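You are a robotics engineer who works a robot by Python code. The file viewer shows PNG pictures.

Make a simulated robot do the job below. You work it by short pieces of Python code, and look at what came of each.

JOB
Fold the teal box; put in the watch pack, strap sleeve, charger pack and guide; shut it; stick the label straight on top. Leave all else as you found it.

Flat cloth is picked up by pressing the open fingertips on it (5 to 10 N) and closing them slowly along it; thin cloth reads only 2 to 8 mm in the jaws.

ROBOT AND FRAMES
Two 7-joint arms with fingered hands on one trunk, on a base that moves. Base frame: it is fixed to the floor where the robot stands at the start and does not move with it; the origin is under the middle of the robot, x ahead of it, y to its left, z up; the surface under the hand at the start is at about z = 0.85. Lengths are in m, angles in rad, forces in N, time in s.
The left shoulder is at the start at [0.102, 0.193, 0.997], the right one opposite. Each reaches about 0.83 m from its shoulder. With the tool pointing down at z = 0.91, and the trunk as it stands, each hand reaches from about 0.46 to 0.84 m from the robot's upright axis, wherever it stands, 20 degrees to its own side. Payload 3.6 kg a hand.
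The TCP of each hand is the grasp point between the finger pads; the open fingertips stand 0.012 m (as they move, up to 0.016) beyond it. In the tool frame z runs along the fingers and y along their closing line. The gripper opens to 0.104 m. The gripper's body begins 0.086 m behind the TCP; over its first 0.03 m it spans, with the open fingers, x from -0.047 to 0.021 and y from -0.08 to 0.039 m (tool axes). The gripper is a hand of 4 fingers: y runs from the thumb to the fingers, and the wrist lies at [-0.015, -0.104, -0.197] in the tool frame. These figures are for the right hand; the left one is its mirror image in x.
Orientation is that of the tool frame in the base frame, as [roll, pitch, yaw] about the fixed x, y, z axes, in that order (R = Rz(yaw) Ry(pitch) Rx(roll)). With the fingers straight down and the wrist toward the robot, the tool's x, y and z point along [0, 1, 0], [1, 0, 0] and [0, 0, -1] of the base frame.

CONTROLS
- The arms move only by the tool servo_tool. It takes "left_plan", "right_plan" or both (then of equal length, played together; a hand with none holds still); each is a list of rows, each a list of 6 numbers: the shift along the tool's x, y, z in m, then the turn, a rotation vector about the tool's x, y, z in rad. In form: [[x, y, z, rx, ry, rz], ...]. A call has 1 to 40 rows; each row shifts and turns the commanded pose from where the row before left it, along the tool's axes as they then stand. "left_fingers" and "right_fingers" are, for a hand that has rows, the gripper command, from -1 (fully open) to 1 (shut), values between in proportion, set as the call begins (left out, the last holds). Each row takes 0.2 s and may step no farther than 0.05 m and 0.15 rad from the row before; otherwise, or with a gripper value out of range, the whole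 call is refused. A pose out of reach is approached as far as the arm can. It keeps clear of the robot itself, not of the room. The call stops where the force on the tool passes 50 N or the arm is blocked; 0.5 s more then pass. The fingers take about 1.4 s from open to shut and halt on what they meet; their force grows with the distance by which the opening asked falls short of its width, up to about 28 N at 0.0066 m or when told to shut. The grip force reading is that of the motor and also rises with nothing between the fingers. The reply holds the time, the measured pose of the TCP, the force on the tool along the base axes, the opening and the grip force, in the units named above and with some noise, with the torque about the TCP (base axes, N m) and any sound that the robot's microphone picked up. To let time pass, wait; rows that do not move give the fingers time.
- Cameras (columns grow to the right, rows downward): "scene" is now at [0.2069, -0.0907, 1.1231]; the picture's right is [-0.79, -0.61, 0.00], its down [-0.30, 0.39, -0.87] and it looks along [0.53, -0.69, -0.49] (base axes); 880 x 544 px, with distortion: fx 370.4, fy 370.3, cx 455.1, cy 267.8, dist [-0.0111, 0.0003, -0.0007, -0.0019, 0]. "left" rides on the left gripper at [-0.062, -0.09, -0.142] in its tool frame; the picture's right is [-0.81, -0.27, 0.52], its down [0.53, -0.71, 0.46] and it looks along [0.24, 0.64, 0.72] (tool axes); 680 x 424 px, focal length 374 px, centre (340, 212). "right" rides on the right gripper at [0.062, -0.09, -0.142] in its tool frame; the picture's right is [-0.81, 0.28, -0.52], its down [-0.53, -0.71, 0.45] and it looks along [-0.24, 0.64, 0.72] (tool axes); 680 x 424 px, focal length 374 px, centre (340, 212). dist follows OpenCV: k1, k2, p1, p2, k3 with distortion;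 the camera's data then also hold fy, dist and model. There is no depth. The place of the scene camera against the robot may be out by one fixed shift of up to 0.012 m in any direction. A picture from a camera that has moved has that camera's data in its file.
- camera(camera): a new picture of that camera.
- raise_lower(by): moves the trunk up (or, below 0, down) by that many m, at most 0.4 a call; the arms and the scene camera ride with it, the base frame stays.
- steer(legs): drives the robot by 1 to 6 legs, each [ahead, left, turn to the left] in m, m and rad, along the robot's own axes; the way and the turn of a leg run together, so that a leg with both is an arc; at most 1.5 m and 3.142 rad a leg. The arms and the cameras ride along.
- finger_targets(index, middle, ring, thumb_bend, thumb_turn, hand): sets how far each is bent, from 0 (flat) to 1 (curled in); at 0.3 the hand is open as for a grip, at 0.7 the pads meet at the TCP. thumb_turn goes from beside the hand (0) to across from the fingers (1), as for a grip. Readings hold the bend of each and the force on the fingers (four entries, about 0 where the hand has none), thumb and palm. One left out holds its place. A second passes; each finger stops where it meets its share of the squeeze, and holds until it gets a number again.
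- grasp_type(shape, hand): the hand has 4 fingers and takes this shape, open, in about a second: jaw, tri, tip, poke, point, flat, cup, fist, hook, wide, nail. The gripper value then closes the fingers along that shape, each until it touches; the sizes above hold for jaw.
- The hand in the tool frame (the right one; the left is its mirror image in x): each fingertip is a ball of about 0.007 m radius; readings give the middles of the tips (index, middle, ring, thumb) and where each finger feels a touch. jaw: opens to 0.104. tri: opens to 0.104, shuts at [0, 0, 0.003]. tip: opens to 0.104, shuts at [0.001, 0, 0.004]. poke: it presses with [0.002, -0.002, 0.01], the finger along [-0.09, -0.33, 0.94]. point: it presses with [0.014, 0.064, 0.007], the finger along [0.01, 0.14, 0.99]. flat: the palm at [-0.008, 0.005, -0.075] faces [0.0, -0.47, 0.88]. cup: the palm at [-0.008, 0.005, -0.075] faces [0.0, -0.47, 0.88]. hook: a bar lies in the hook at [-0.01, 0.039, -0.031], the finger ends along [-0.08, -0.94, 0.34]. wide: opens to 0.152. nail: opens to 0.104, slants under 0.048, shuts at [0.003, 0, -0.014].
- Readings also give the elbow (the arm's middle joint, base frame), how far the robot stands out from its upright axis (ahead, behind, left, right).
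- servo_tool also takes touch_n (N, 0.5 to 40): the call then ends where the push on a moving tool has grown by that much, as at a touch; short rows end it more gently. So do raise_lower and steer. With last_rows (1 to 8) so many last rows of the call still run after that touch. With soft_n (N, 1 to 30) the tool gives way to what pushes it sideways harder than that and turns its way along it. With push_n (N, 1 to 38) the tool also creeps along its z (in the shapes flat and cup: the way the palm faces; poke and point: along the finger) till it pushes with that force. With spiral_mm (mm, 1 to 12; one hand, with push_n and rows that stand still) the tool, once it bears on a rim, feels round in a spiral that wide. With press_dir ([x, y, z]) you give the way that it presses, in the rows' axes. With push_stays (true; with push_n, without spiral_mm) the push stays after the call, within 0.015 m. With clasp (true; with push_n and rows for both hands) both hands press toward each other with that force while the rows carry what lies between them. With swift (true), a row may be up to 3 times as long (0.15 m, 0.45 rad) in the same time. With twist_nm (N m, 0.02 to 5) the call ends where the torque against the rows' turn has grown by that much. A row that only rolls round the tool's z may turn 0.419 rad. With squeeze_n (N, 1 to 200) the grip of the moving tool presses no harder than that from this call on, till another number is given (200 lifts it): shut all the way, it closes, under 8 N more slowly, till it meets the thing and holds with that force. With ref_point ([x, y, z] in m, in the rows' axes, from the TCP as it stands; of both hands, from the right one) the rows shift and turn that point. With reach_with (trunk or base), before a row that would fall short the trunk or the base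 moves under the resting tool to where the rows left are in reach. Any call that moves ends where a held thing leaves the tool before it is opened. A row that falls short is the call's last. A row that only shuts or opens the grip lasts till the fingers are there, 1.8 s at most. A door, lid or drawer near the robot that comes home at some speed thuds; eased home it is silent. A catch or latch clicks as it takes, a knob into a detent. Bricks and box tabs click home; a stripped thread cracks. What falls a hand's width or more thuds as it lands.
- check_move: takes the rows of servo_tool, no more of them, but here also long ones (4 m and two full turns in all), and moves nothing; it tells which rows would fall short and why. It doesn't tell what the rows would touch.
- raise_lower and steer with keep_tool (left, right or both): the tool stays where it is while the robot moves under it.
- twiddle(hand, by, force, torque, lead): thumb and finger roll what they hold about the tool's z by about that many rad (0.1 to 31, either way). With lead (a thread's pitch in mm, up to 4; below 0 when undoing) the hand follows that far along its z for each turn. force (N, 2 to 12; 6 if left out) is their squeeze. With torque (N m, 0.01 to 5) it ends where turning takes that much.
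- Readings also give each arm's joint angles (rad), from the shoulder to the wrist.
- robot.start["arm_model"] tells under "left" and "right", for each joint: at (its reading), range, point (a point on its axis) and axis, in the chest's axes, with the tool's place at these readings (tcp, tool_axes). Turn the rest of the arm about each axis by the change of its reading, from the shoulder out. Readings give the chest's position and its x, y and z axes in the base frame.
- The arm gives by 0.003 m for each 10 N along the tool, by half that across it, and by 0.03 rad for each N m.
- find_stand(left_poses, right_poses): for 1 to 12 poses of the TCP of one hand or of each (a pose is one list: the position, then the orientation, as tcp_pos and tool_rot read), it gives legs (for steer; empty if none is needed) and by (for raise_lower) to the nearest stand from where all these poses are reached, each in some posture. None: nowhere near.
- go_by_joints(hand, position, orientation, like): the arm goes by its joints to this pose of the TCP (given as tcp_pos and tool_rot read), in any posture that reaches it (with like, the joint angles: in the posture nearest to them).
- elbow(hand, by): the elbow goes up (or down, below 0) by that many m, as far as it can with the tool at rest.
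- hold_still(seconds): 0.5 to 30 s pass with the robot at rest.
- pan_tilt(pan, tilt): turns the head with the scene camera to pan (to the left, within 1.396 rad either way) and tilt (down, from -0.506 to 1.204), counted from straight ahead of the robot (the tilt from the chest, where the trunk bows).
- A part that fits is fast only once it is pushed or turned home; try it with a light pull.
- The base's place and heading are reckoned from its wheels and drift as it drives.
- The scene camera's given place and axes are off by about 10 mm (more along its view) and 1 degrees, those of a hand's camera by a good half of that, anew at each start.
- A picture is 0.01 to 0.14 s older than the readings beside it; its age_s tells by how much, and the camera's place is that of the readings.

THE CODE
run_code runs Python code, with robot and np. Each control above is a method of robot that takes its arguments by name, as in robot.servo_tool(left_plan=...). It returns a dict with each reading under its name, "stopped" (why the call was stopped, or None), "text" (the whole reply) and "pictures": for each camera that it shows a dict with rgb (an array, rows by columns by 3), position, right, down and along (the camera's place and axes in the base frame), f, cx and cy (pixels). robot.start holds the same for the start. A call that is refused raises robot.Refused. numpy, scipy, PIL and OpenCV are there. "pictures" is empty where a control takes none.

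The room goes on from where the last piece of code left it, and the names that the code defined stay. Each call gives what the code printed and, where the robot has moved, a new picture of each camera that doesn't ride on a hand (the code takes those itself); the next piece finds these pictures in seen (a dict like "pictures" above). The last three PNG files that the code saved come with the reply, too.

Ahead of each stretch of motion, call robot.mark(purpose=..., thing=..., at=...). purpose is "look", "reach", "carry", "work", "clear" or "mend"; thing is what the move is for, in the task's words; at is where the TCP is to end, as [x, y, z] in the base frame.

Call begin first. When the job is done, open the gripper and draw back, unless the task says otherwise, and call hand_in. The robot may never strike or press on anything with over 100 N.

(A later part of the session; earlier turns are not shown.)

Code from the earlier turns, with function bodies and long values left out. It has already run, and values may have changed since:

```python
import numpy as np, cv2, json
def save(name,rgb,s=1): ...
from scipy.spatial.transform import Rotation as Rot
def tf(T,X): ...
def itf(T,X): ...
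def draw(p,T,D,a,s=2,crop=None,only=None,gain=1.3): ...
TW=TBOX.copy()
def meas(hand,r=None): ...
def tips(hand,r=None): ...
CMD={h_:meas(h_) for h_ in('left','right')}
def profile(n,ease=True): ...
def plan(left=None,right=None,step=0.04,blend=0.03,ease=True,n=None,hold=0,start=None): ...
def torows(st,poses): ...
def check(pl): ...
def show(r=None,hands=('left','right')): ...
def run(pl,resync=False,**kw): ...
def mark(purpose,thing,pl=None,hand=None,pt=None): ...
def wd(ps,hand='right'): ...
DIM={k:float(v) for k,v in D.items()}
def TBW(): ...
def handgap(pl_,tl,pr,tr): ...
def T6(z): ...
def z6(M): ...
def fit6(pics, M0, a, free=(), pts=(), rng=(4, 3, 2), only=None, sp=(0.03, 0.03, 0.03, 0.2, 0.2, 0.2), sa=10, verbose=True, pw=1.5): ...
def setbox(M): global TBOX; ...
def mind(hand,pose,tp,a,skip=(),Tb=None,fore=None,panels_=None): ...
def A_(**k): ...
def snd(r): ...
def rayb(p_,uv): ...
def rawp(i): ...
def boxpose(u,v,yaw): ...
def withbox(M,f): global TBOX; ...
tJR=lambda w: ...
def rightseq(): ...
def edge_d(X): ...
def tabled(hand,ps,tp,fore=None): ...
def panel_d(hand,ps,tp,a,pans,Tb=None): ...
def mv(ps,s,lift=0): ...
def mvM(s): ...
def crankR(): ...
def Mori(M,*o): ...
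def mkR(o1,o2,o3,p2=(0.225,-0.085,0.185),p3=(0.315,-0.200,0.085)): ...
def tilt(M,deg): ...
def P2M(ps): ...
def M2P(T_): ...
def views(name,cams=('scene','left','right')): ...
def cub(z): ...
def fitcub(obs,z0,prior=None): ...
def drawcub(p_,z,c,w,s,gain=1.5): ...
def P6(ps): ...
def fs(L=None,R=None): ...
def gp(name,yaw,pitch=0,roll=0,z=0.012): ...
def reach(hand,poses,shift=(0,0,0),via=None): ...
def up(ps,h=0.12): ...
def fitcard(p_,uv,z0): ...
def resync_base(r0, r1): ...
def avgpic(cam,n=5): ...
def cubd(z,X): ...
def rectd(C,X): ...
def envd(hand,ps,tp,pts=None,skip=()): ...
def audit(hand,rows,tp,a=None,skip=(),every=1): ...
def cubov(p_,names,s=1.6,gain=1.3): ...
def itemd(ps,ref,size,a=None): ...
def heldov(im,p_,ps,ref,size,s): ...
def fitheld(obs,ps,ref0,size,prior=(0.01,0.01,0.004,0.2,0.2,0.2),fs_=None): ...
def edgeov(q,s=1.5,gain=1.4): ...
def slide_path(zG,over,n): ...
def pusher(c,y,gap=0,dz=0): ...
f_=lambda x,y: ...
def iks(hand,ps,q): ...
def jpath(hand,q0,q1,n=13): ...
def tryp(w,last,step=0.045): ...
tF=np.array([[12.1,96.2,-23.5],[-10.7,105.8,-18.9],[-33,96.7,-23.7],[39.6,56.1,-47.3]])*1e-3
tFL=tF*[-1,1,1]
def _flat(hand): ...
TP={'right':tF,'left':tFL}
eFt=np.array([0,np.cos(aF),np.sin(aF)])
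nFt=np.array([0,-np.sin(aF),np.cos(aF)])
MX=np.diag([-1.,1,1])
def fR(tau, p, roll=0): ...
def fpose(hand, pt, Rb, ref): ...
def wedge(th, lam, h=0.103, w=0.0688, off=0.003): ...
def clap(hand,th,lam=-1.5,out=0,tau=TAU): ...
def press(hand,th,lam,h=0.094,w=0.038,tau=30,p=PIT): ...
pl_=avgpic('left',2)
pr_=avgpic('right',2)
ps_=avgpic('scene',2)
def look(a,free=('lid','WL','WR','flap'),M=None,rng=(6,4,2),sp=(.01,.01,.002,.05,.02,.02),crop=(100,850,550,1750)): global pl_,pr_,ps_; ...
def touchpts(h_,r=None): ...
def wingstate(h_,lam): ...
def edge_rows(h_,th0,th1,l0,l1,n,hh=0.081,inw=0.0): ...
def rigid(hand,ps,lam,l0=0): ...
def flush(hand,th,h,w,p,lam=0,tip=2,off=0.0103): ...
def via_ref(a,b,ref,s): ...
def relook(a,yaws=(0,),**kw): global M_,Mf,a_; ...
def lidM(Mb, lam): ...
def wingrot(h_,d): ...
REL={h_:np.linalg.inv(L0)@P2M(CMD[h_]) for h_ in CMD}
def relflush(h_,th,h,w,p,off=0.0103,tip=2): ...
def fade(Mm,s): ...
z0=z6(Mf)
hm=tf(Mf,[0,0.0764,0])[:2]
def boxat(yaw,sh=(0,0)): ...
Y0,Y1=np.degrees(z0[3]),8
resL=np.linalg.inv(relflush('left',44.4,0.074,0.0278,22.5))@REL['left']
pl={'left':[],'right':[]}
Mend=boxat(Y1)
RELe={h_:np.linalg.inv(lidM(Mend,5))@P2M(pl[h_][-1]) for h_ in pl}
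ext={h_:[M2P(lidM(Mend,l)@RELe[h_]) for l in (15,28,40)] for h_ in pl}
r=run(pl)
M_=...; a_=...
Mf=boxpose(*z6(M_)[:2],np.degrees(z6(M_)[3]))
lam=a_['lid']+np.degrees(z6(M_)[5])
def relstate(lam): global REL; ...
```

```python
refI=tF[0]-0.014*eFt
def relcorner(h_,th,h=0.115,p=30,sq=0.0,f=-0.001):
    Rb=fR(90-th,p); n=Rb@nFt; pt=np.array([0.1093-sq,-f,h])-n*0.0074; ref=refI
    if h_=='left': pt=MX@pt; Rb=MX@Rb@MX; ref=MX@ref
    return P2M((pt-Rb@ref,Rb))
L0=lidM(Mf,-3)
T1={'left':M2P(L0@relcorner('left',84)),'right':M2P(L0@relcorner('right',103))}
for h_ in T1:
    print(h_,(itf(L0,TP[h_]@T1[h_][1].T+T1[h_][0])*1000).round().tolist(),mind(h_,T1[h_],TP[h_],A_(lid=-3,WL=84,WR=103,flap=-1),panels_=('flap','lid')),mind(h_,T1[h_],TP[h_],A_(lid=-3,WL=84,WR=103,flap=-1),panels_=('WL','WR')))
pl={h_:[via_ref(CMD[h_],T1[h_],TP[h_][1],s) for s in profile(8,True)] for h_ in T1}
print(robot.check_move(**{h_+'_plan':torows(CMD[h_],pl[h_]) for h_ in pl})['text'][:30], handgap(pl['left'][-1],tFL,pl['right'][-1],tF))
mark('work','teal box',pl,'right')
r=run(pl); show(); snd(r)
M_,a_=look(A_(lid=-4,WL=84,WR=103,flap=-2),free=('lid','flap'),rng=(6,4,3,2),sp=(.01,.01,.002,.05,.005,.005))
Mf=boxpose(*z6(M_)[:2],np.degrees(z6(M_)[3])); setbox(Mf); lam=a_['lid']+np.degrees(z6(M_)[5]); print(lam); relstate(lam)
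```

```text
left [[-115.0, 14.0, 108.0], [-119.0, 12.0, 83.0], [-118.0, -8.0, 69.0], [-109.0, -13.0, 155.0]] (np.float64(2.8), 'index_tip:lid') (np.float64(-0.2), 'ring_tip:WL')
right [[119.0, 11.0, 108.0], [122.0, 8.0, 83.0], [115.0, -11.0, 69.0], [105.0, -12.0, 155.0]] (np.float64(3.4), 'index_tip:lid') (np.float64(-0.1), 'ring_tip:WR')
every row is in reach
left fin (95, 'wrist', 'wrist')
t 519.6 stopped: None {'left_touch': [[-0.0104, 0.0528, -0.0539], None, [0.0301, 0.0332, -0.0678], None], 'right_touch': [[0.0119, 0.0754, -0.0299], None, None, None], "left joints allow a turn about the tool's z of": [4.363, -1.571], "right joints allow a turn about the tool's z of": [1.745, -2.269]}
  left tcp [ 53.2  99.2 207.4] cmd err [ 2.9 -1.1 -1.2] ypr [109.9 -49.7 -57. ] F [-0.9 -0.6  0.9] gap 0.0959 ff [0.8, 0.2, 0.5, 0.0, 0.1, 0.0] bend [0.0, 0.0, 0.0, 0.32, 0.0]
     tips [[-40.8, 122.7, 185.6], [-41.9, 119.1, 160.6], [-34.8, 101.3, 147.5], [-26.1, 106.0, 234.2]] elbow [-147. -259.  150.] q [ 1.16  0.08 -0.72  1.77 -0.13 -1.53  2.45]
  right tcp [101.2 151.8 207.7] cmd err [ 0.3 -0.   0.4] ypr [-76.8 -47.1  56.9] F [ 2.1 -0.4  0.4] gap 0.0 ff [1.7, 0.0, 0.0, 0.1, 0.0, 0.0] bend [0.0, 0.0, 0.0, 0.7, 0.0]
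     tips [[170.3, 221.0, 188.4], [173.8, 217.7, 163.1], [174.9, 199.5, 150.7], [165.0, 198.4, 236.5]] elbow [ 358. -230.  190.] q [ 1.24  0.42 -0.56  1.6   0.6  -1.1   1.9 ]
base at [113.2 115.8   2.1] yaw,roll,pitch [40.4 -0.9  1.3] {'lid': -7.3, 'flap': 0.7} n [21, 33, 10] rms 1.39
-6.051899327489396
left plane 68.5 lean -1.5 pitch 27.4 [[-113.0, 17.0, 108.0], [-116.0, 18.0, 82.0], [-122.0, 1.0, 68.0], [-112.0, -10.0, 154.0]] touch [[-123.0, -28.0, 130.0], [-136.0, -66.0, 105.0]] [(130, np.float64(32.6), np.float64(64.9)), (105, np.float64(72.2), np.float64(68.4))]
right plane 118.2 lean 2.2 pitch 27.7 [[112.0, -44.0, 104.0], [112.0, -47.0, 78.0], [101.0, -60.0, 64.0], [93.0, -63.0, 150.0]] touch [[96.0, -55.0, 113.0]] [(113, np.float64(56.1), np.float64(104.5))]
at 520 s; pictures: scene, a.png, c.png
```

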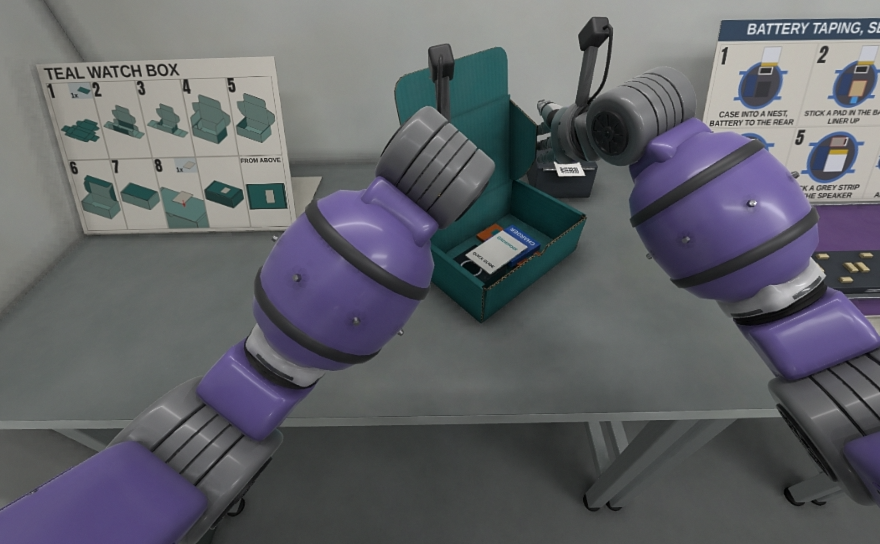

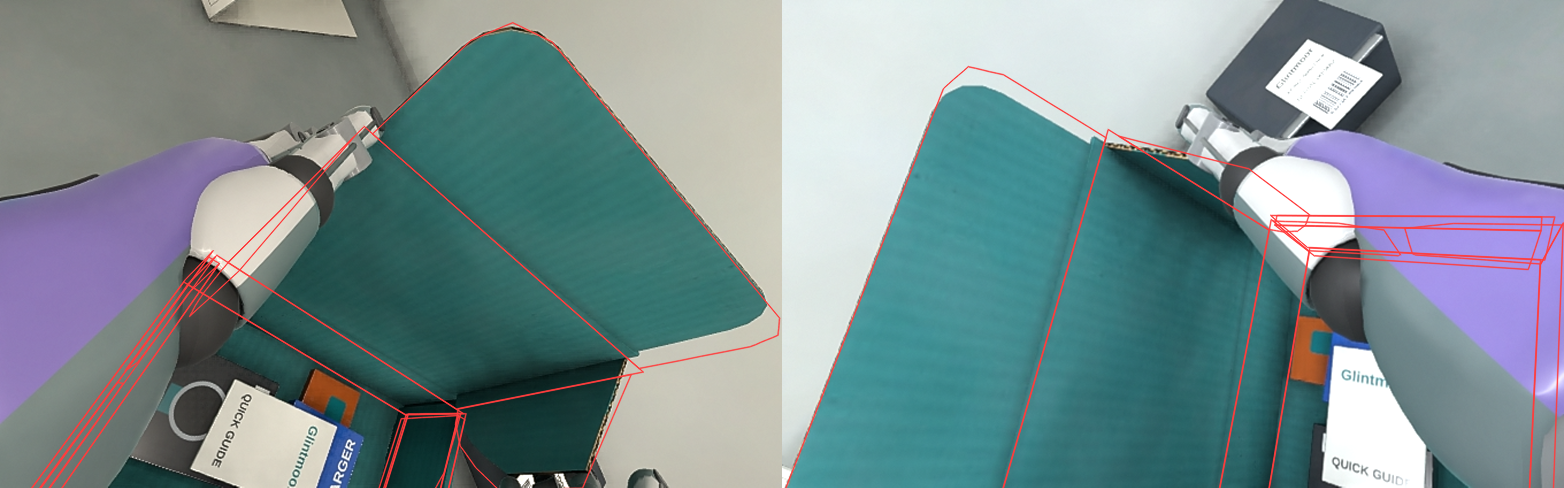

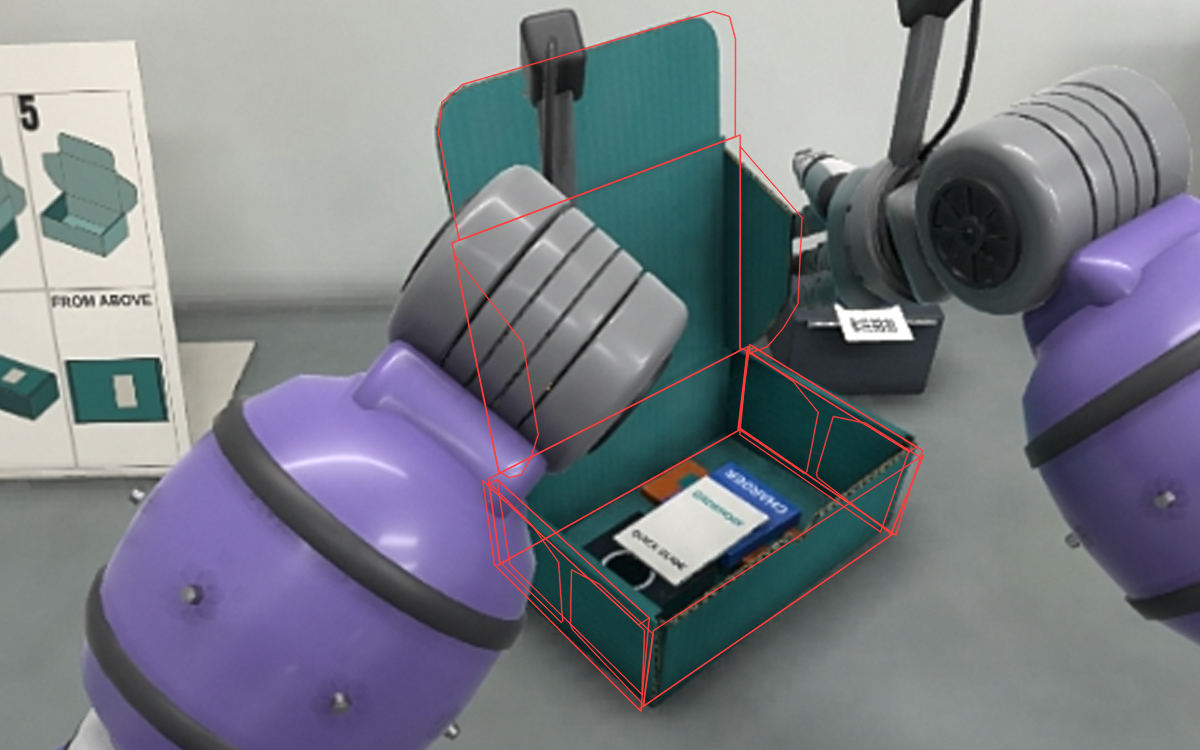

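```python
res=[]
for yaw,u,v in ((42,0.114,0.118),(44,0.115,0.120),(46,0.116,0.122)):
    M_,a_=fit6([pl_,ps_,pr_],boxpose(u,v,yaw),A_(lid=-5,WL=66,WR=100,flap=-1),free=('lid','WR','flap'),rng=(8,6,4,3,2),sp=(.01,.01,.002,.05,.005,.005),sa=10); res.append((M_,a_))
M_,a_=res[1]
save('a.png',np.hstack([draw(pl_,TW@M_,DIM,a_,s=1.15),draw(pr_,TW@M_,DIM,a_,s=1.15)])); save('c.png',draw(ps_,TW@M_,DIM,a_,s=2.5)[50:850,550:1750])
Mf=boxpose(*z6(M_)[:2],np.degrees(z6(M_)[3])); setbox(Mf); lam=a_['lid']+np.degrees(z6(M_)[5]); print(lam); relstate(lam)
```

```text
base at [111.5 119.7   1.3] yaw,roll,pitch [44.  -0.   0.9] {'lid': -7.2, 'WR': 102.3, 'flap': 1.4} n [46, 40, 25] rms 0.92
base at [111.2 120.2   0.8] yaw,roll,pitch [44.  -0.   1.3] {'lid': -7.6, 'WR': 102.3, 'flap': 1.4} n [43, 40, 26] rms 0.9
base at [111.2 119.4   1.5] yaw,roll,pitch [44.1  0.   0.9] {'lid': -7.1, 'WR': 102.1, 'flap': 1.7} n [45, 37, 26] rms 0.95
-6.296092172180998
left plane 64.9 lean -2.0 pitch 27.3 [[-108.0, 19.0, 108.0], [-111.0, 20.0, 83.0], [-118.0, 4.0, 68.0], [-109.0, -8.0, 154.0]] touch [[-121.0, -26.0, 131.0], [-136.0, -63.0, 106.0]] [(131, np.float64(29.3), np.float64(67.2)), (106, np.float64(69.1), np.float64(67.4))]
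right plane 121.7 lean 2.6 pitch 27.7 [[113.0, -56.0, 102.0], [113.0, -58.0, 77.0], [101.0, -71.0, 63.0], [93.0, -74.0, 149.0]] touch [[96.0, -66.0, 112.0]] [(112, np.float64(66.8), np.float64(101.9))]
at 520 s; pictures: a.png, c.png
```

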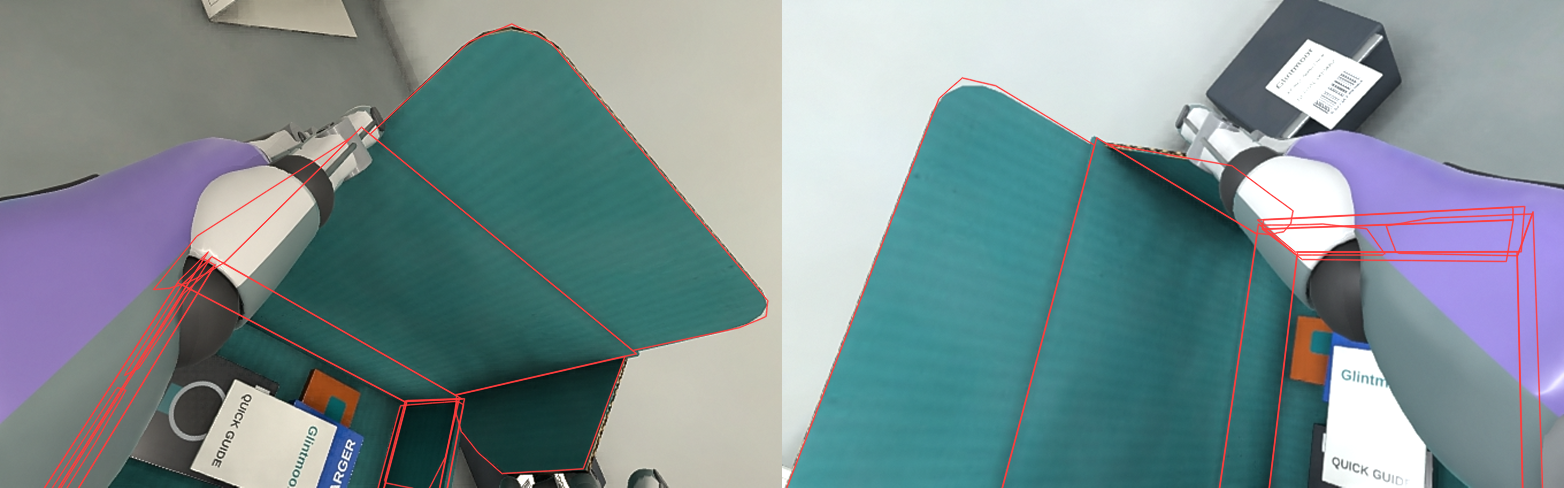

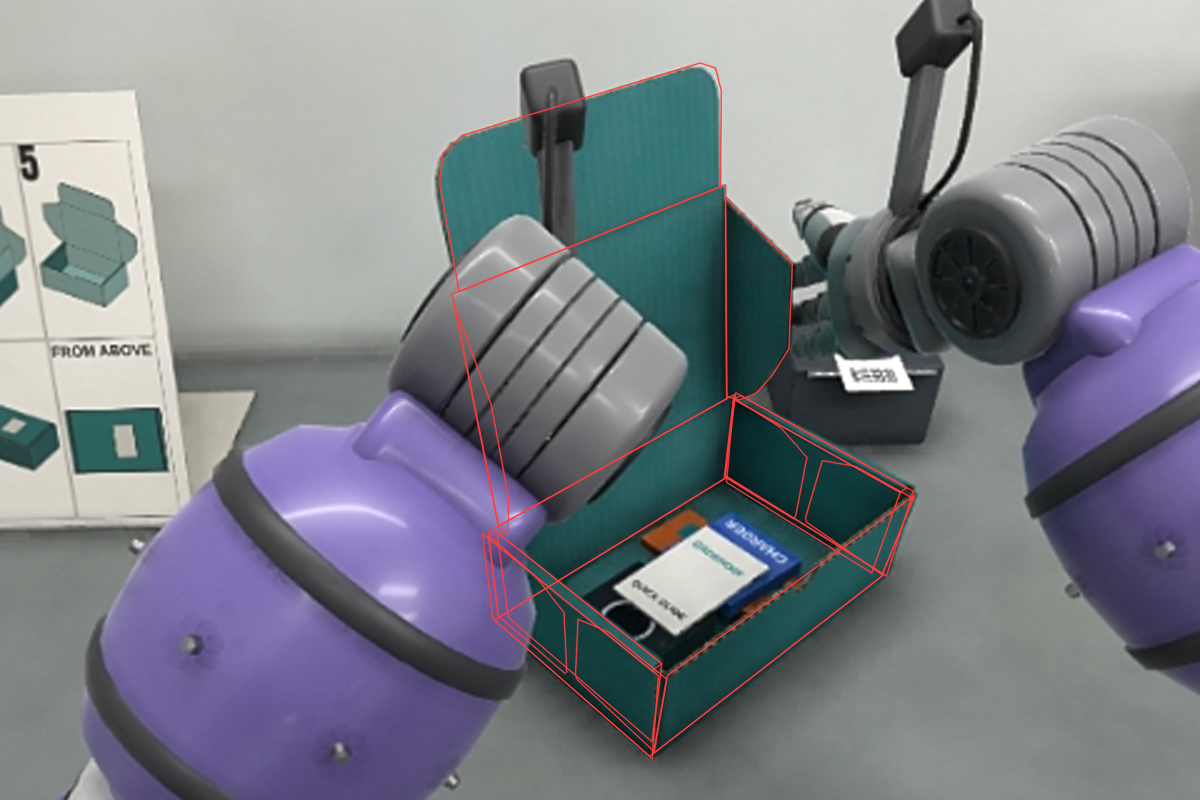

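```python
L0=lidM(Mf,-3); CMD['right']=meas('right')
w1=M2P(L0@relcorner('right',108,sq=-0.040,f=0.062)); w2=M2P(L0@relcorner('right',88,sq=-0.040,f=0.02)); w3=M2P(L0@relcorner('right',80,sq=-0.024,f=-0.002))
pl=plan(right=[w1,w2,w3],step=0.03,blend=0.015)
for x in pl['right']: print((itf(L0,x[0]+x[1]@tF[0])*1000).round(),mind('right',x,tF,A_(lid=-3,WR=62,flap=0),panels_=('WR',)),envd('right',x,tF),wd([x]))
check(pl)
mark('mend','teal box',pl)
r=run(pl); show(); snd(r)
M_,a_=look(A_(lid=-3,WL=63,WR=62,flap=0),free=('lid','WR','flap'),rng=(8,6,4,3,2),sp=(.01,.01,.002,.05,.005,.005),crop=(50,850,550,1750))
Mf=boxpose(*z6(M_)[:2],np.degrees(z6(M_)[3])); setbox(Mf); lam=a_['lid']+np.degrees(z6(M_)[5]); print(lam); relstate(lam)
```

```text
[118. -50. 105.] (np.float64(7.1), 'index_tip:WR') (112.0, 'middle_tip:label') [0.464]
[129. -51. 106.] (np.float64(-2.8), 'index_tip:WR') (104.0, 'ring_tip:label') [0.474]
[145. -52. 107.] (np.float64(-5.7), 'index_tip:WR') (94.0, 'ring_tip:label') [0.49]
[159. -52. 108.] (np.float64(7.9), 'index_tip:WR') (87.0, 'ring_tip:label') [0.508]
[160. -42. 108.] (np.float64(7.2), 'ring_tip:WR') (83.0, 'ring_tip:label') [0.527]
[160. -31. 108.] (np.float64(8.2), 'middle_tip:WR') (82.0, 'ring_tip:label') [0.545]
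[159. -20. 108.] (np.float64(8.1), 'middle:WR') (82.0, 'ring_tip:label') [0.565]
[157. -10. 108.] (np.float64(9.8), 'middle:WR') (83.0, 'ring_tip:disp') [0.584]
[149.   2. 108.] (np.float64(7.0), 'middle:WR') (82.0, 'ring_tip:disp') [0.602]
[142.  11. 108.] (np.float64(4.3), 'middle:WR') (83.0, 'ring_tip:disp') [0.614]
[138.  15. 108.] (np.float64(4.0), 'middle:WR') (84.0, 'ring_tip:disp') [0.619]
right 11 right hand would fall short: row 10 (row 10: the arm is stretched; short by 0.006 m and 0.052 rad; the last pose is in reach with the trunk moved by -0.05 m; with reach_with the robot looks for a place from which the rows are in reach) | right fingertips at the last pose, as now bent (base frame): [[0.405, -0.691, 1.037], [0.399, -0.694, 1.012], [0.384, -0.682, 0.999], [0.386, -0.677, 1.085]]
t 522.3 stopped: None {'left_touch': [None, None, [0.0311, 0.0472, -0.0532], None], 'right hand out of reach, approached as far as the arm can': 'row 10 (row 10: the arm is stretched; short by 0.007 m and 0.052 rad)', "right joints allow a turn about the tool's z of": [0.0, -0.175]}
  left tcp [ 53.   99.2 207. ] cmd err [ 2.7 -1.1 -1.6] ypr [109.8 -49.5 -56.9] F [-0.8 -1.2 -0.4] gap 0.0959 ff [0.1, 0.1, 1.3, 0.1, 0.0, 0.0] bend [0.01, 0.0, 0.0, 0.32, 0.0]
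     tips [[-41.2, 122.7, 186.0], [-42.2, 118.9, 160.3], [-31.8, 103.2, 148.4], [-26.3, 105.9, 233.9]] elbow [-146. -257.  150.] q [ 1.16  0.08 -0.72  1.77 -0.13 -1.53  2.45]
  right tcp [146.6 186.3 208.5] cmd err [ 7.5 -2.6 -0.3] ypr [-41.4 -49.4  57.3] F [0.3 0.5 1.4] gap 0.0 ff [0.0, 0.0, 0.1, 0.0, 0.1, 0.0] bend [0.01, 0.0, 0.0, 0.7, 0.0]
     tips [[158.3, 280.2, 186.1], [163.6, 282.1, 162.5], [177.6, 268.3, 149.8], [169.7, 262.3, 236.0]] elbow [ 300. -160.  333.] q [ 1.78  0.24 -0.45  0.23  1.47 -1.25  0.35]
base at [111.7 121.5   1.6] yaw,roll,pitch [43.2  0.2  0.8] {'lid': -4.6, 'WR': 67.7, 'flap': 0.6} n [50, 51, 46] rms 0.92
-3.852671079495898
left plane 65.7 lean -1.0 pitch 29.6 [[-111.0, 22.0, 107.0], [-114.0, 22.0, 81.0], [-117.0, 4.0, 68.0], [-111.0, -4.0, 154.0]] touch [[-130.0, -46.0, 97.0]] [(97, np.float64(50.9), np.float64(66.7))]
right plane 83.7 lean 0.1 pitch 28.9 [[142.0, 0.0, 106.0], [148.0, -0.0, 82.0], [148.0, -19.0, 68.0], [139.0, -24.0, 154.0]] touch [] []
at 522 s; pictures: scene, a.png, c.png
```

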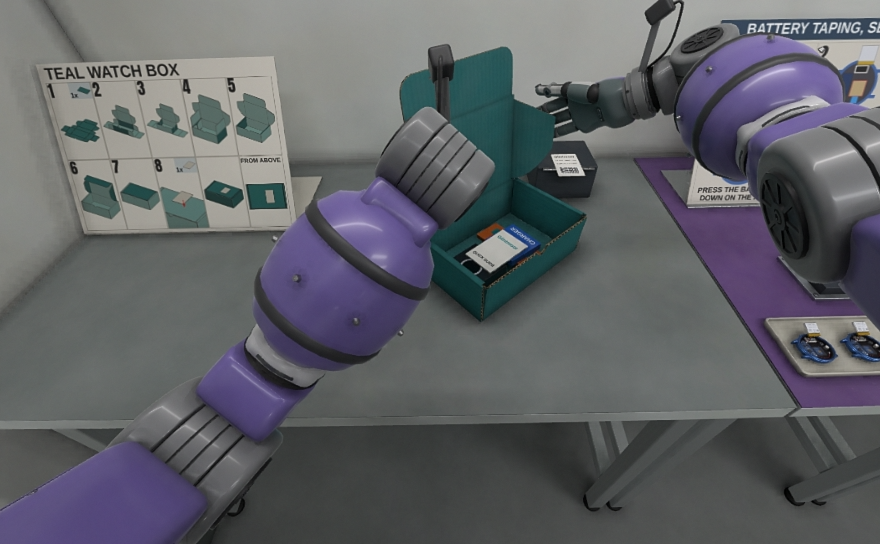

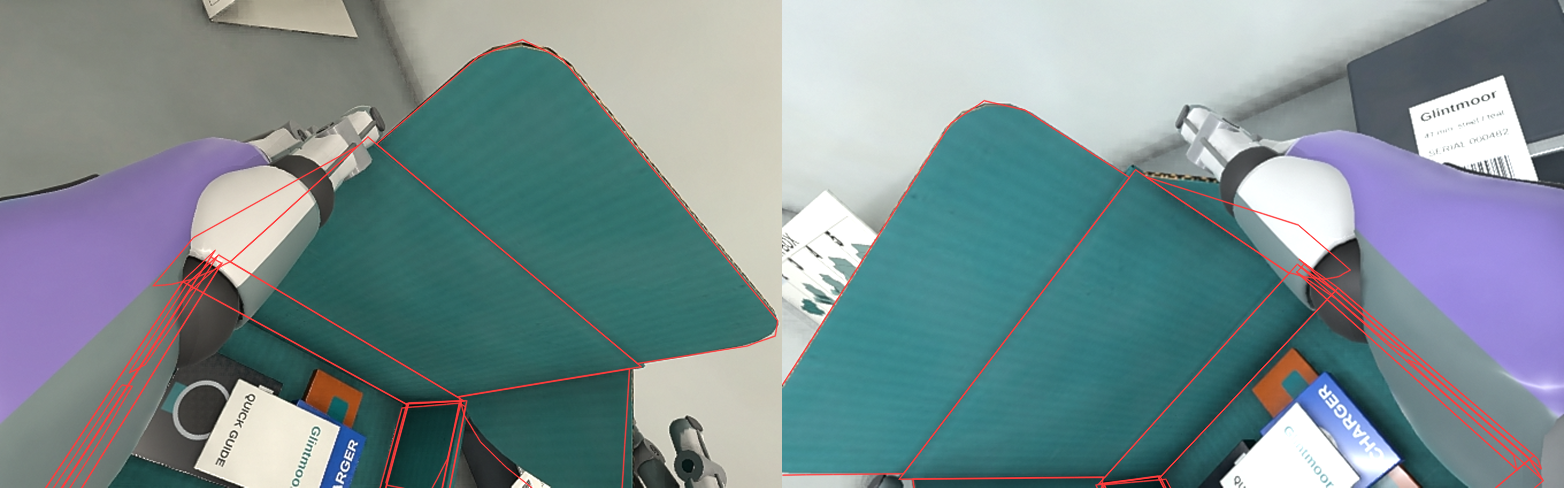

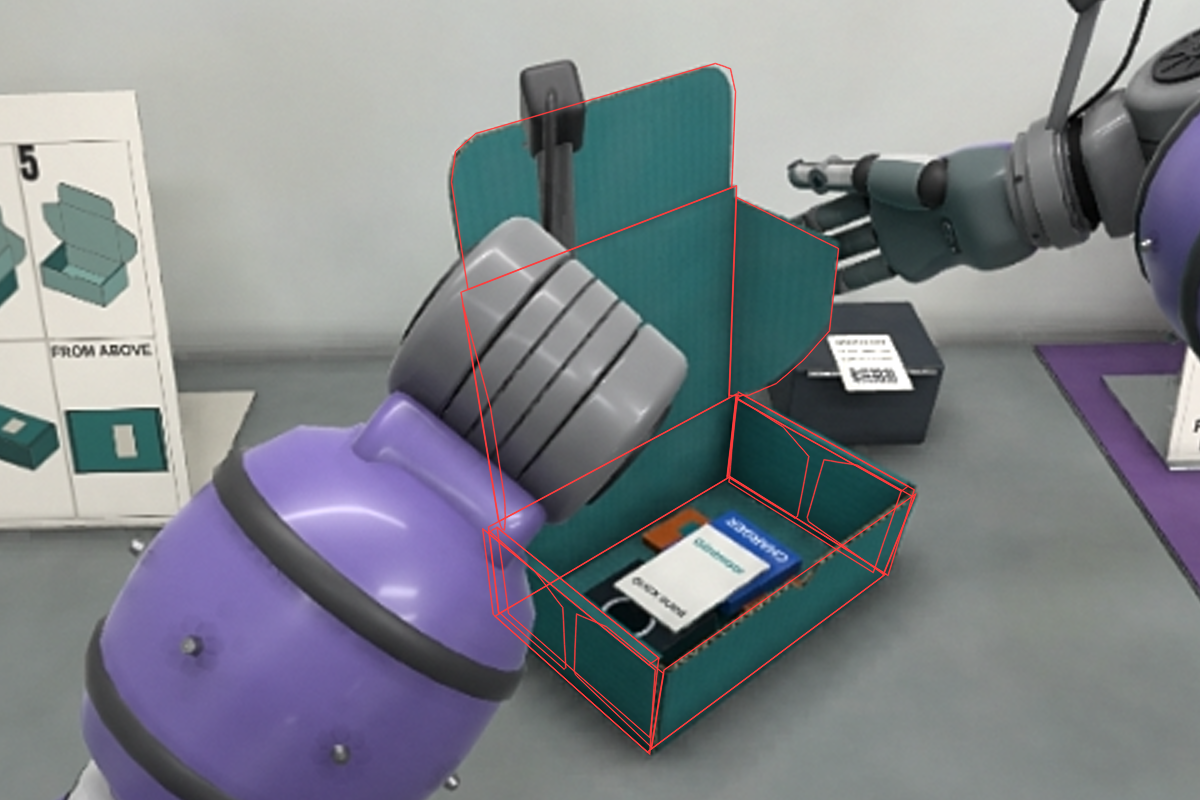

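```python
L0=lidM(Mf,-3.5)
def ok(pl):
    t=robot.check_move(**{h_+'_plan':torows(CMD[h_],pl[h_][:40]) for h_ in pl})['text'].split('\n'); t=' | '.join(x for x in t if 'fingertips' not in x); print(t[:400]); return t.startswith('every row')
tg=M2P(L0@relcorner('right',96,sq=-0.007,f=0.0)); print(wd([tg]),(itf(L0,tF@tg[1].T+tg[0])*1000).round().tolist())
pl={'right':[via_ref(CMD['right'],tg,tF[0],s) for s in (0.2,0.45,0.7,0.9,1)]}
if ok(pl):
    r=run(pl); show(); snd(r)
    M_,a_=look(A_(lid=-4,WL=66,WR=88,flap=0),free=('lid','WR','flap'),rng=(8,6,4,3,2),sp=(.01,.01,.002,.05,.005,.005),crop=(50,850,550,1750))
    Mf=boxpose(*z6(M_)[:2],np.degrees(z6(M_)[3])); setbox(Mf); lam=a_['lid']+np.degrees(z6(M_)[5]); print(lam); relstate(lam)
```

```text
[0.554] [[125.0, 11.0, 108.0], [128.0, 8.0, 83.0], [123.0, -11.0, 69.0], [113.0, -14.0, 155.0]]
every row is in reach
t 523.8 stopped: None {'left_touch': [None, None, [0.0286, 0.0326, -0.0681], None], 'right_touch': [None, [-0.01, 0.0468, -0.0589], None, None], "right joints allow a turn about the tool's z of": [0.873, -1.222]}
  left tcp [ 53.1  99.4 207.1] cmd err [ 2.8 -0.9 -1.5] ypr [109.7 -49.5 -56.9] F [-1.2  0.4  0.2] gap 0.0959 ff [0.1, 0.2, 1.0, 0.0, 0.0, 0.0] bend [0.01, 0.0, 0.0, 0.32, 0.0]
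     tips [[-41.1, 123.1, 186.1], [-42.1, 119.3, 160.4], [-36.6, 99.6, 147.4], [-26.3, 106.3, 234.0]] elbow [-147. -260.  152.] q [ 1.17  0.08 -0.72  1.77 -0.13 -1.54  2.45]
  right tcp [112.5 185.1 208. ] cmd err [ 6.7  1.4 -0.1] ypr [-57.1 -47.6  56.6] F [ 0.7  0.8 -0.9] gap 0.0 ff [0.1, 1.1, 0.0, 0.0, 0.0, 0.0] bend [0.01, 0.01, 0.0, 0.7, 0.0]
     tips [[151.7, 271.3, 186.2], [155.1, 270.5, 162.5], [167.4, 254.2, 150.3], [156.4, 250.9, 236.3]] elbow [ 348. -198.  231.] q [ 1.44  0.4  -0.55  1.1   1.18 -1.02  1.17]
base at [111.7 122.4   2.1] yaw,roll,pitch [44.4  0.1  0.1] {'lid': -4.4, 'WR': 87.1, 'flap': 1.4} n [41, 47, 39] rms 0.82
-4.314224690420307
left plane 64.4 lean -1.3 pitch 29.2 [[-109.0, 23.0, 108.0], [-112.0, 23.0, 82.0], [-122.0, 6.0, 68.0], [-110.0, -3.0, 154.0]] touch [[-138.0, -59.0, 109.0]] [(109, np.float64(66.2), np.float64(64.9))]
right plane 102.1 lean 0.5 pitch 29.2 [[133.0, -6.0, 106.0], [135.0, -7.0, 82.0], [132.0, -26.0, 68.0], [122.0, -28.0, 154.0]] touch [[116.0, -66.0, 117.0]] [(117, np.float64(66.3), np.float64(84.5))]
at 524 s; pictures: scene, a.png, c.png
```

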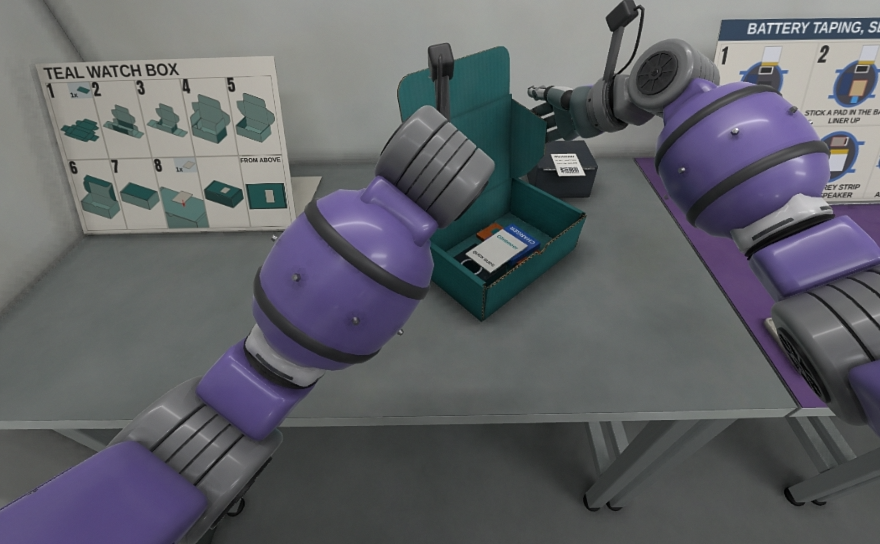

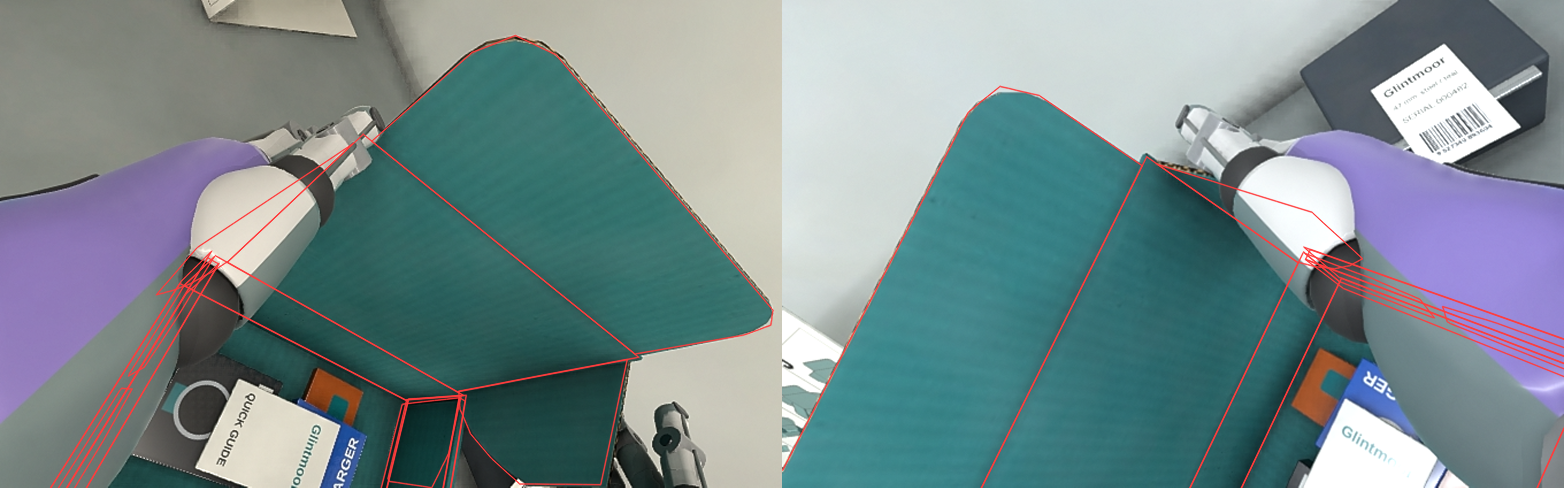

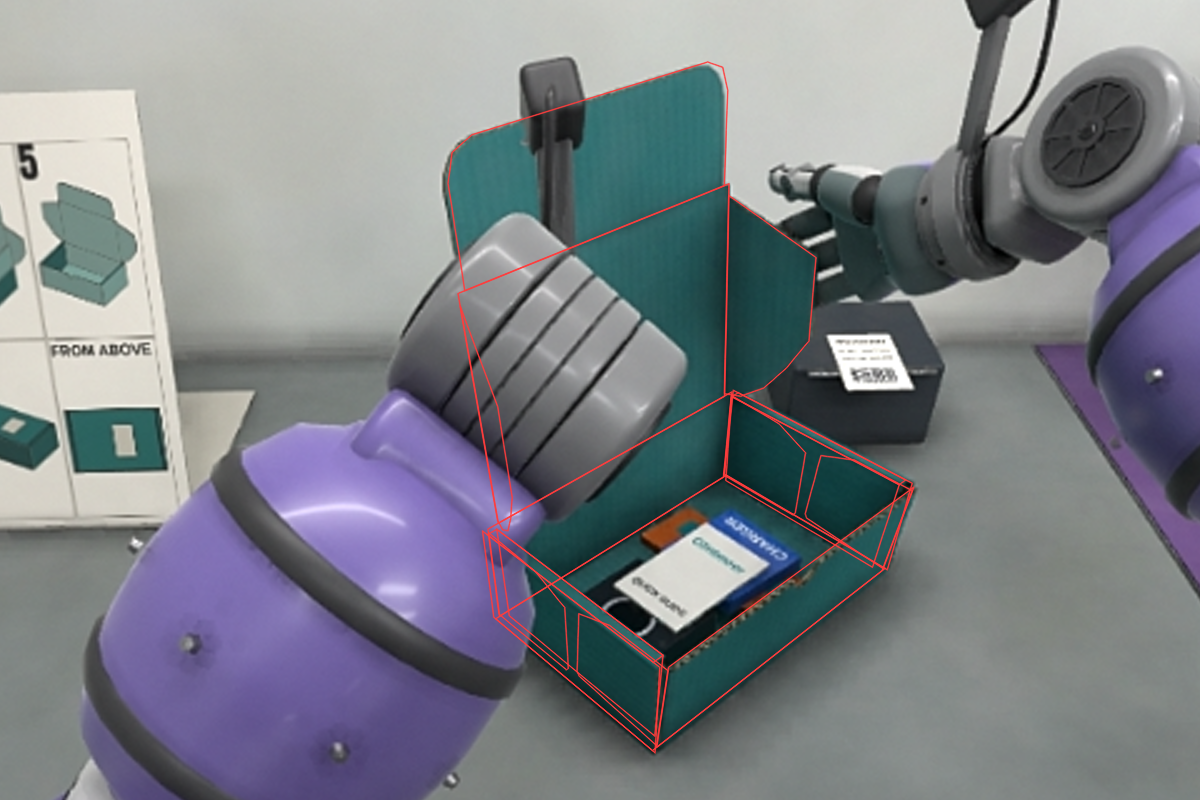

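```python
L0=lidM(Mf,-4); CMD['right']=meas('right'); CMD['left']=meas('left')
A1={'left':M2P(L0@relcorner('left',64,sq=-0.008,f=0.001)),'right':M2P(L0@relcorner('right',90,sq=-0.016,f=0.0))}
A2={'left':M2P(L0@relcorner('left',66,sq=0.0015,f=0.001)),'right':M2P(L0@relcorner('right',92,sq=0.0015,f=0.0))}
pl={h_:[via_ref(CMD[h_],A1[h_],TP[h_][0],s) for s in (0.25,0.6,0.9,1)]+[via_ref(A1[h_],A2[h_],TP[h_][0],s) for s in (0.3,0.6,0.85,1)] for h_ in A1}
print(wd(pl['right']),[(itf(L0,TP[h_]@A2[h_][1].T+A2[h_][0])*1000).round().tolist() for h_ in A2])
def rl(a,free=('lid','flap')):
    global M_,a_,Mf,lam
    M_,a_=look(a,free=free,rng=(8,6,4,3,2),sp=(.01,.01,.002,.05,.005,.005),crop=(50,850,550,1750))
    Mf=boxpose(*z6(M_)[:2],np.degrees(z6(M_)[3])); setbox(Mf); lam=a_['lid']+np.degrees(z6(M_)[5]); print('lam',round(lam,1)); relstate(lam)
if ok(pl):
    mark('work','teal box',pl,'right')
    r=run(pl); show(); snd(r); rl(A_(lid=-4,WL=67,WR=92,flap=0),free=('lid','WR','flap'))
```

```text
[0.551 0.565 0.579 0.584 0.578 0.572 0.567 0.565] [[[-110.0, 13.0, 108.0], [-113.0, 12.0, 83.0], [-119.0, -7.0, 69.0], [-112.0, -14.0, 155.0]], [[116.0, 12.0, 108.0], [118.0, 9.0, 83.0], [115.0, -10.0, 69.0], [106.0, -14.0, 155.0]]]
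every row is in reach
t 525.9 stopped: None {'left_touch': [None, None, [0.0325, 0.0793, -0.0284], None], 'right_touch': [[0.0102, 0.0559, -0.0456], None, None, None], "left joints allow a turn about the tool's z of": [4.363, -1.396], "right joints allow a turn about the tool's z of": [0.524, -0.873]}
  left tcp [ 57.9  93.7 211.7] cmd err [-2.   0.7  0.9] ypr [113.1 -51.1 -56.7] F [-2.4 -1.   0.1] gap 0.0959 ff [0.0, 0.1, 2.2, 0.0, 0.0, 0.1] bend [0.01, 0.0, 0.0, 0.32, 0.0]
     tips [[-36.7, 114.2, 189.2], [-37.1, 110.4, 163.5], [-29.4, 92.7, 150.9], [-22.0, 97.8, 237.3]] elbow [-140. -256.  150.] q [ 1.17  0.06 -0.74  1.78 -0.16 -1.58  2.49]
  right tcp [104.8 176.7 207.8] cmd err [ 1.6 -0.5 -0.9] ypr [-46.5 -47.7  55.8] F [ 2.9  2.3 -0.2] gap 0.0 ff [2.7, 0.1, 0.1, 0.0, 0.0, 0.0] bend [0.0, 0.0, 0.0, 0.7, 0.0]
     tips [[129.3, 270.9, 186.8], [133.6, 270.8, 161.5], [146.5, 254.2, 149.7], [135.4, 249.8, 235.6]] elbow [ 335. -184.  259.] q [ 1.53  0.35 -0.57  0.89  1.37 -1.11  0.88]
base at [110.5 123.4   1.3] yaw,roll,pitch [44.5 -0.3  0.3] {'lid': -3.6, 'WR': 96.9, 'flap': 0.9} n [37, 38, 37] rms 0.89
lam -3.3
left plane 66.2 lean 0.2 pitch 30.3 [[-112.0, 14.0, 110.0], [-114.0, 13.0, 84.0], [-121.0, -4.0, 70.0], [-113.0, -11.0, 156.0]] touch [[-118.0, -22.0, 79.0]] [(79, np.float64(24.4), np.float64(68.8))]
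right plane 91.5 lean -0.3 pitch 30.9 [[117.0, 10.0, 107.0], [120.0, 8.0, 82.0], [117.0, -12.0, 69.0], [106.0, -13.0, 155.0]] touch [[105.0, -28.0, 128.0]] [(128, np.float64(28.4), np.float64(100.1))]
at 526 s; pictures: scene, a.png, c.png
```

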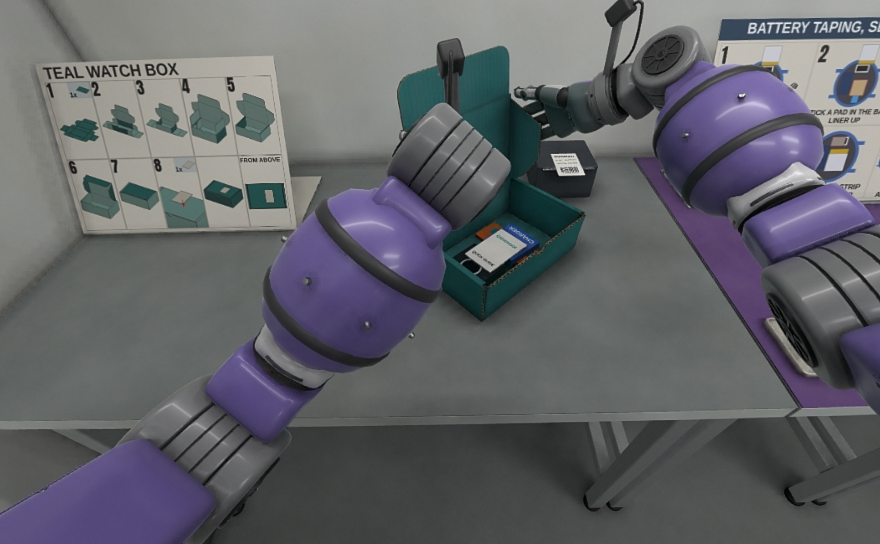

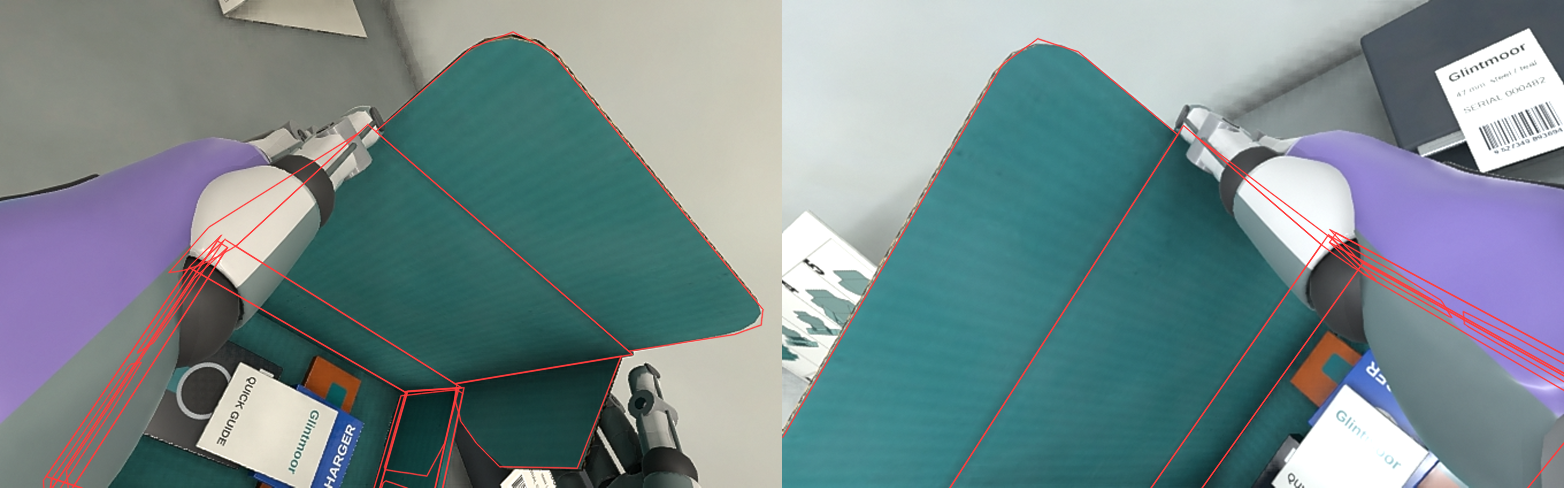

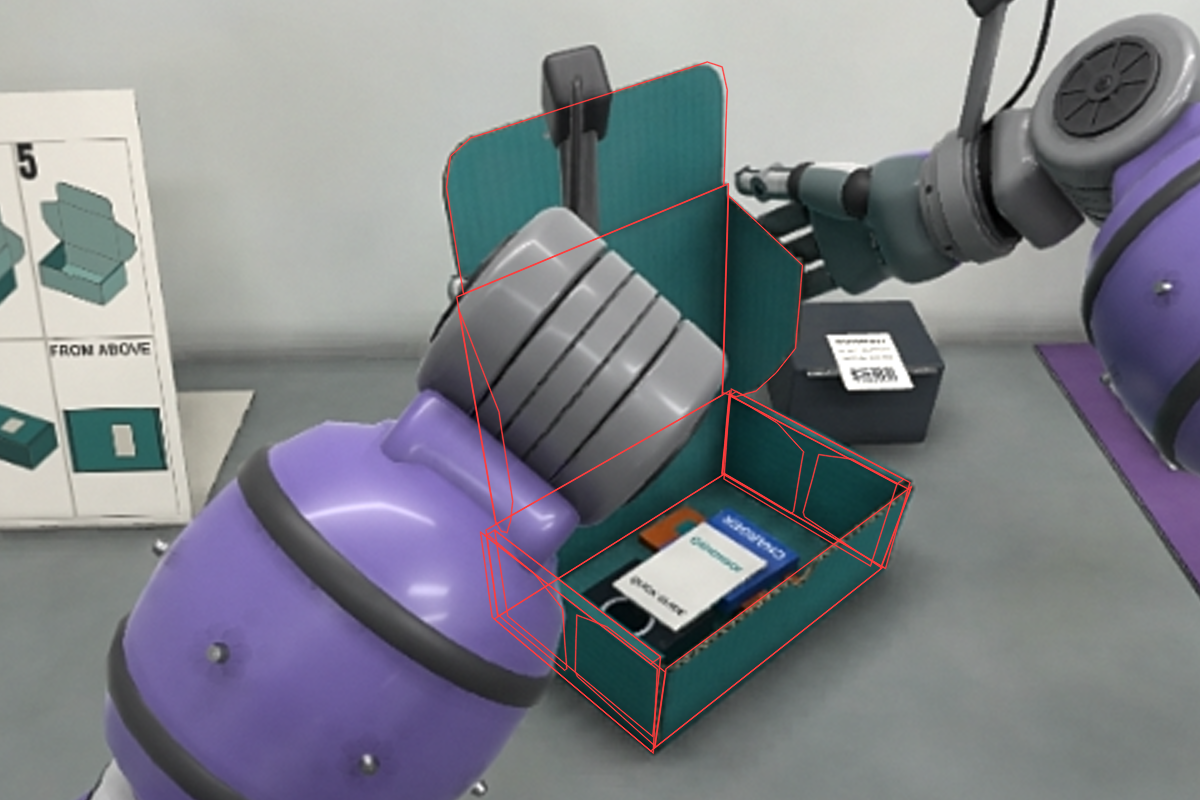

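```python
ux=TBW()[:3,0]
pl={'left':[(CMD['left'][0]+ux*d,CMD['left'][1]) for d in (0.0015,0.003,0.004,0.004)],'right':[(CMD['right'][0]-ux*d,CMD['right'][1]) for d in (0.0015,0.003,0.004,0.004)]}
r=run(pl); show(); snd(r); rl(A_(lid=-4,WL=75,WR=102,flap=0),free=('lid','WR','flap'))
```

```text
t 527.2 stopped: None {'left_touch': [[-0.012, 0.0798, -0.0313], [0.0114, 0.0437, -0.0623], None, None], 'right_touch': [[0.012, 0.0861, -0.0266], None, [-0.0324, 0.0805, -0.0282], None], "left joints allow a turn about the tool's z of": [4.363, -1.396], "right joints allow a turn about the tool's z of": [0.698, -0.873]}
  left tcp [ 61.8  97.2 211.9] cmd err [-1.   1.4  1.1] ypr [113.1 -51.1 -56.7] F [-0.9 -0.6  0.1] gap 0.0959 ff [0.9, 1.0, 0.1, 0.1, 0.0, 0.0] bend [0.01, 0.0, 0.0, 0.32, 0.0]
     tips [[-32.8, 117.7, 189.4], [-33.2, 113.9, 163.7], [-30.5, 92.9, 151.4], [-18.2, 101.3, 237.5]] elbow [-135. -257.  155.] q [ 1.18  0.05 -0.74  1.76 -0.16 -1.58  2.49]
  right tcp [101.8 174.3 207.7] cmd err [ 1.4 -0.2 -1. ] ypr [-46.1 -47.2  56. ] F [ 2.   2.9 -0.6] gap 0.0 ff [0.8, 0.0, 2.3, 0.0, 0.0, 0.1] bend [0.0, 0.0, 0.0, 0.7, 0.0]
     tips [[127.1, 270.6, 187.9], [130.7, 268.6, 162.0], [141.8, 251.4, 149.5], [132.5, 247.2, 236.0]] elbow [ 334. -187.  254.] q [ 1.52  0.36 -0.57  0.92  1.36 -1.11  0.9 ]
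base at [110.6 126.6  -1.3] yaw,roll,pitch [44.6 -0.2  2.6] {'lid': -7.8, 'WR': 99.9, 'flap': 7.3} n [30, 46, 23] rms 1.18
lam -5.2
left plane 66.1 lean -0.6 pitch 28.5 [[-108.0, 8.0, 110.0], [-111.0, 8.0, 84.0], [-124.0, -8.0, 71.0], [-109.0, -18.0, 156.0]] touch [[-109.0, -7.0, 118.0], [-130.0, -56.0, 120.0]] [(118, np.float64(7.8), np.float64(94.7)), (120, np.float64(60.7), np.float64(70.5))]
right plane 91.7 lean -0.5 pitch 28.8 [[113.0, 5.0, 108.0], [114.0, 3.0, 82.0], [110.0, -16.0, 68.0], [100.0, -20.0, 154.0]] touch [[106.0, -3.0, 112.0], [103.0, -29.0, 76.0]] [(112, np.float64(3.4), np.float64(169.4)), (76, np.float64(29.4), np.float64(103.8))]
at 527 s; pictures: scene, a.png, c.png
```

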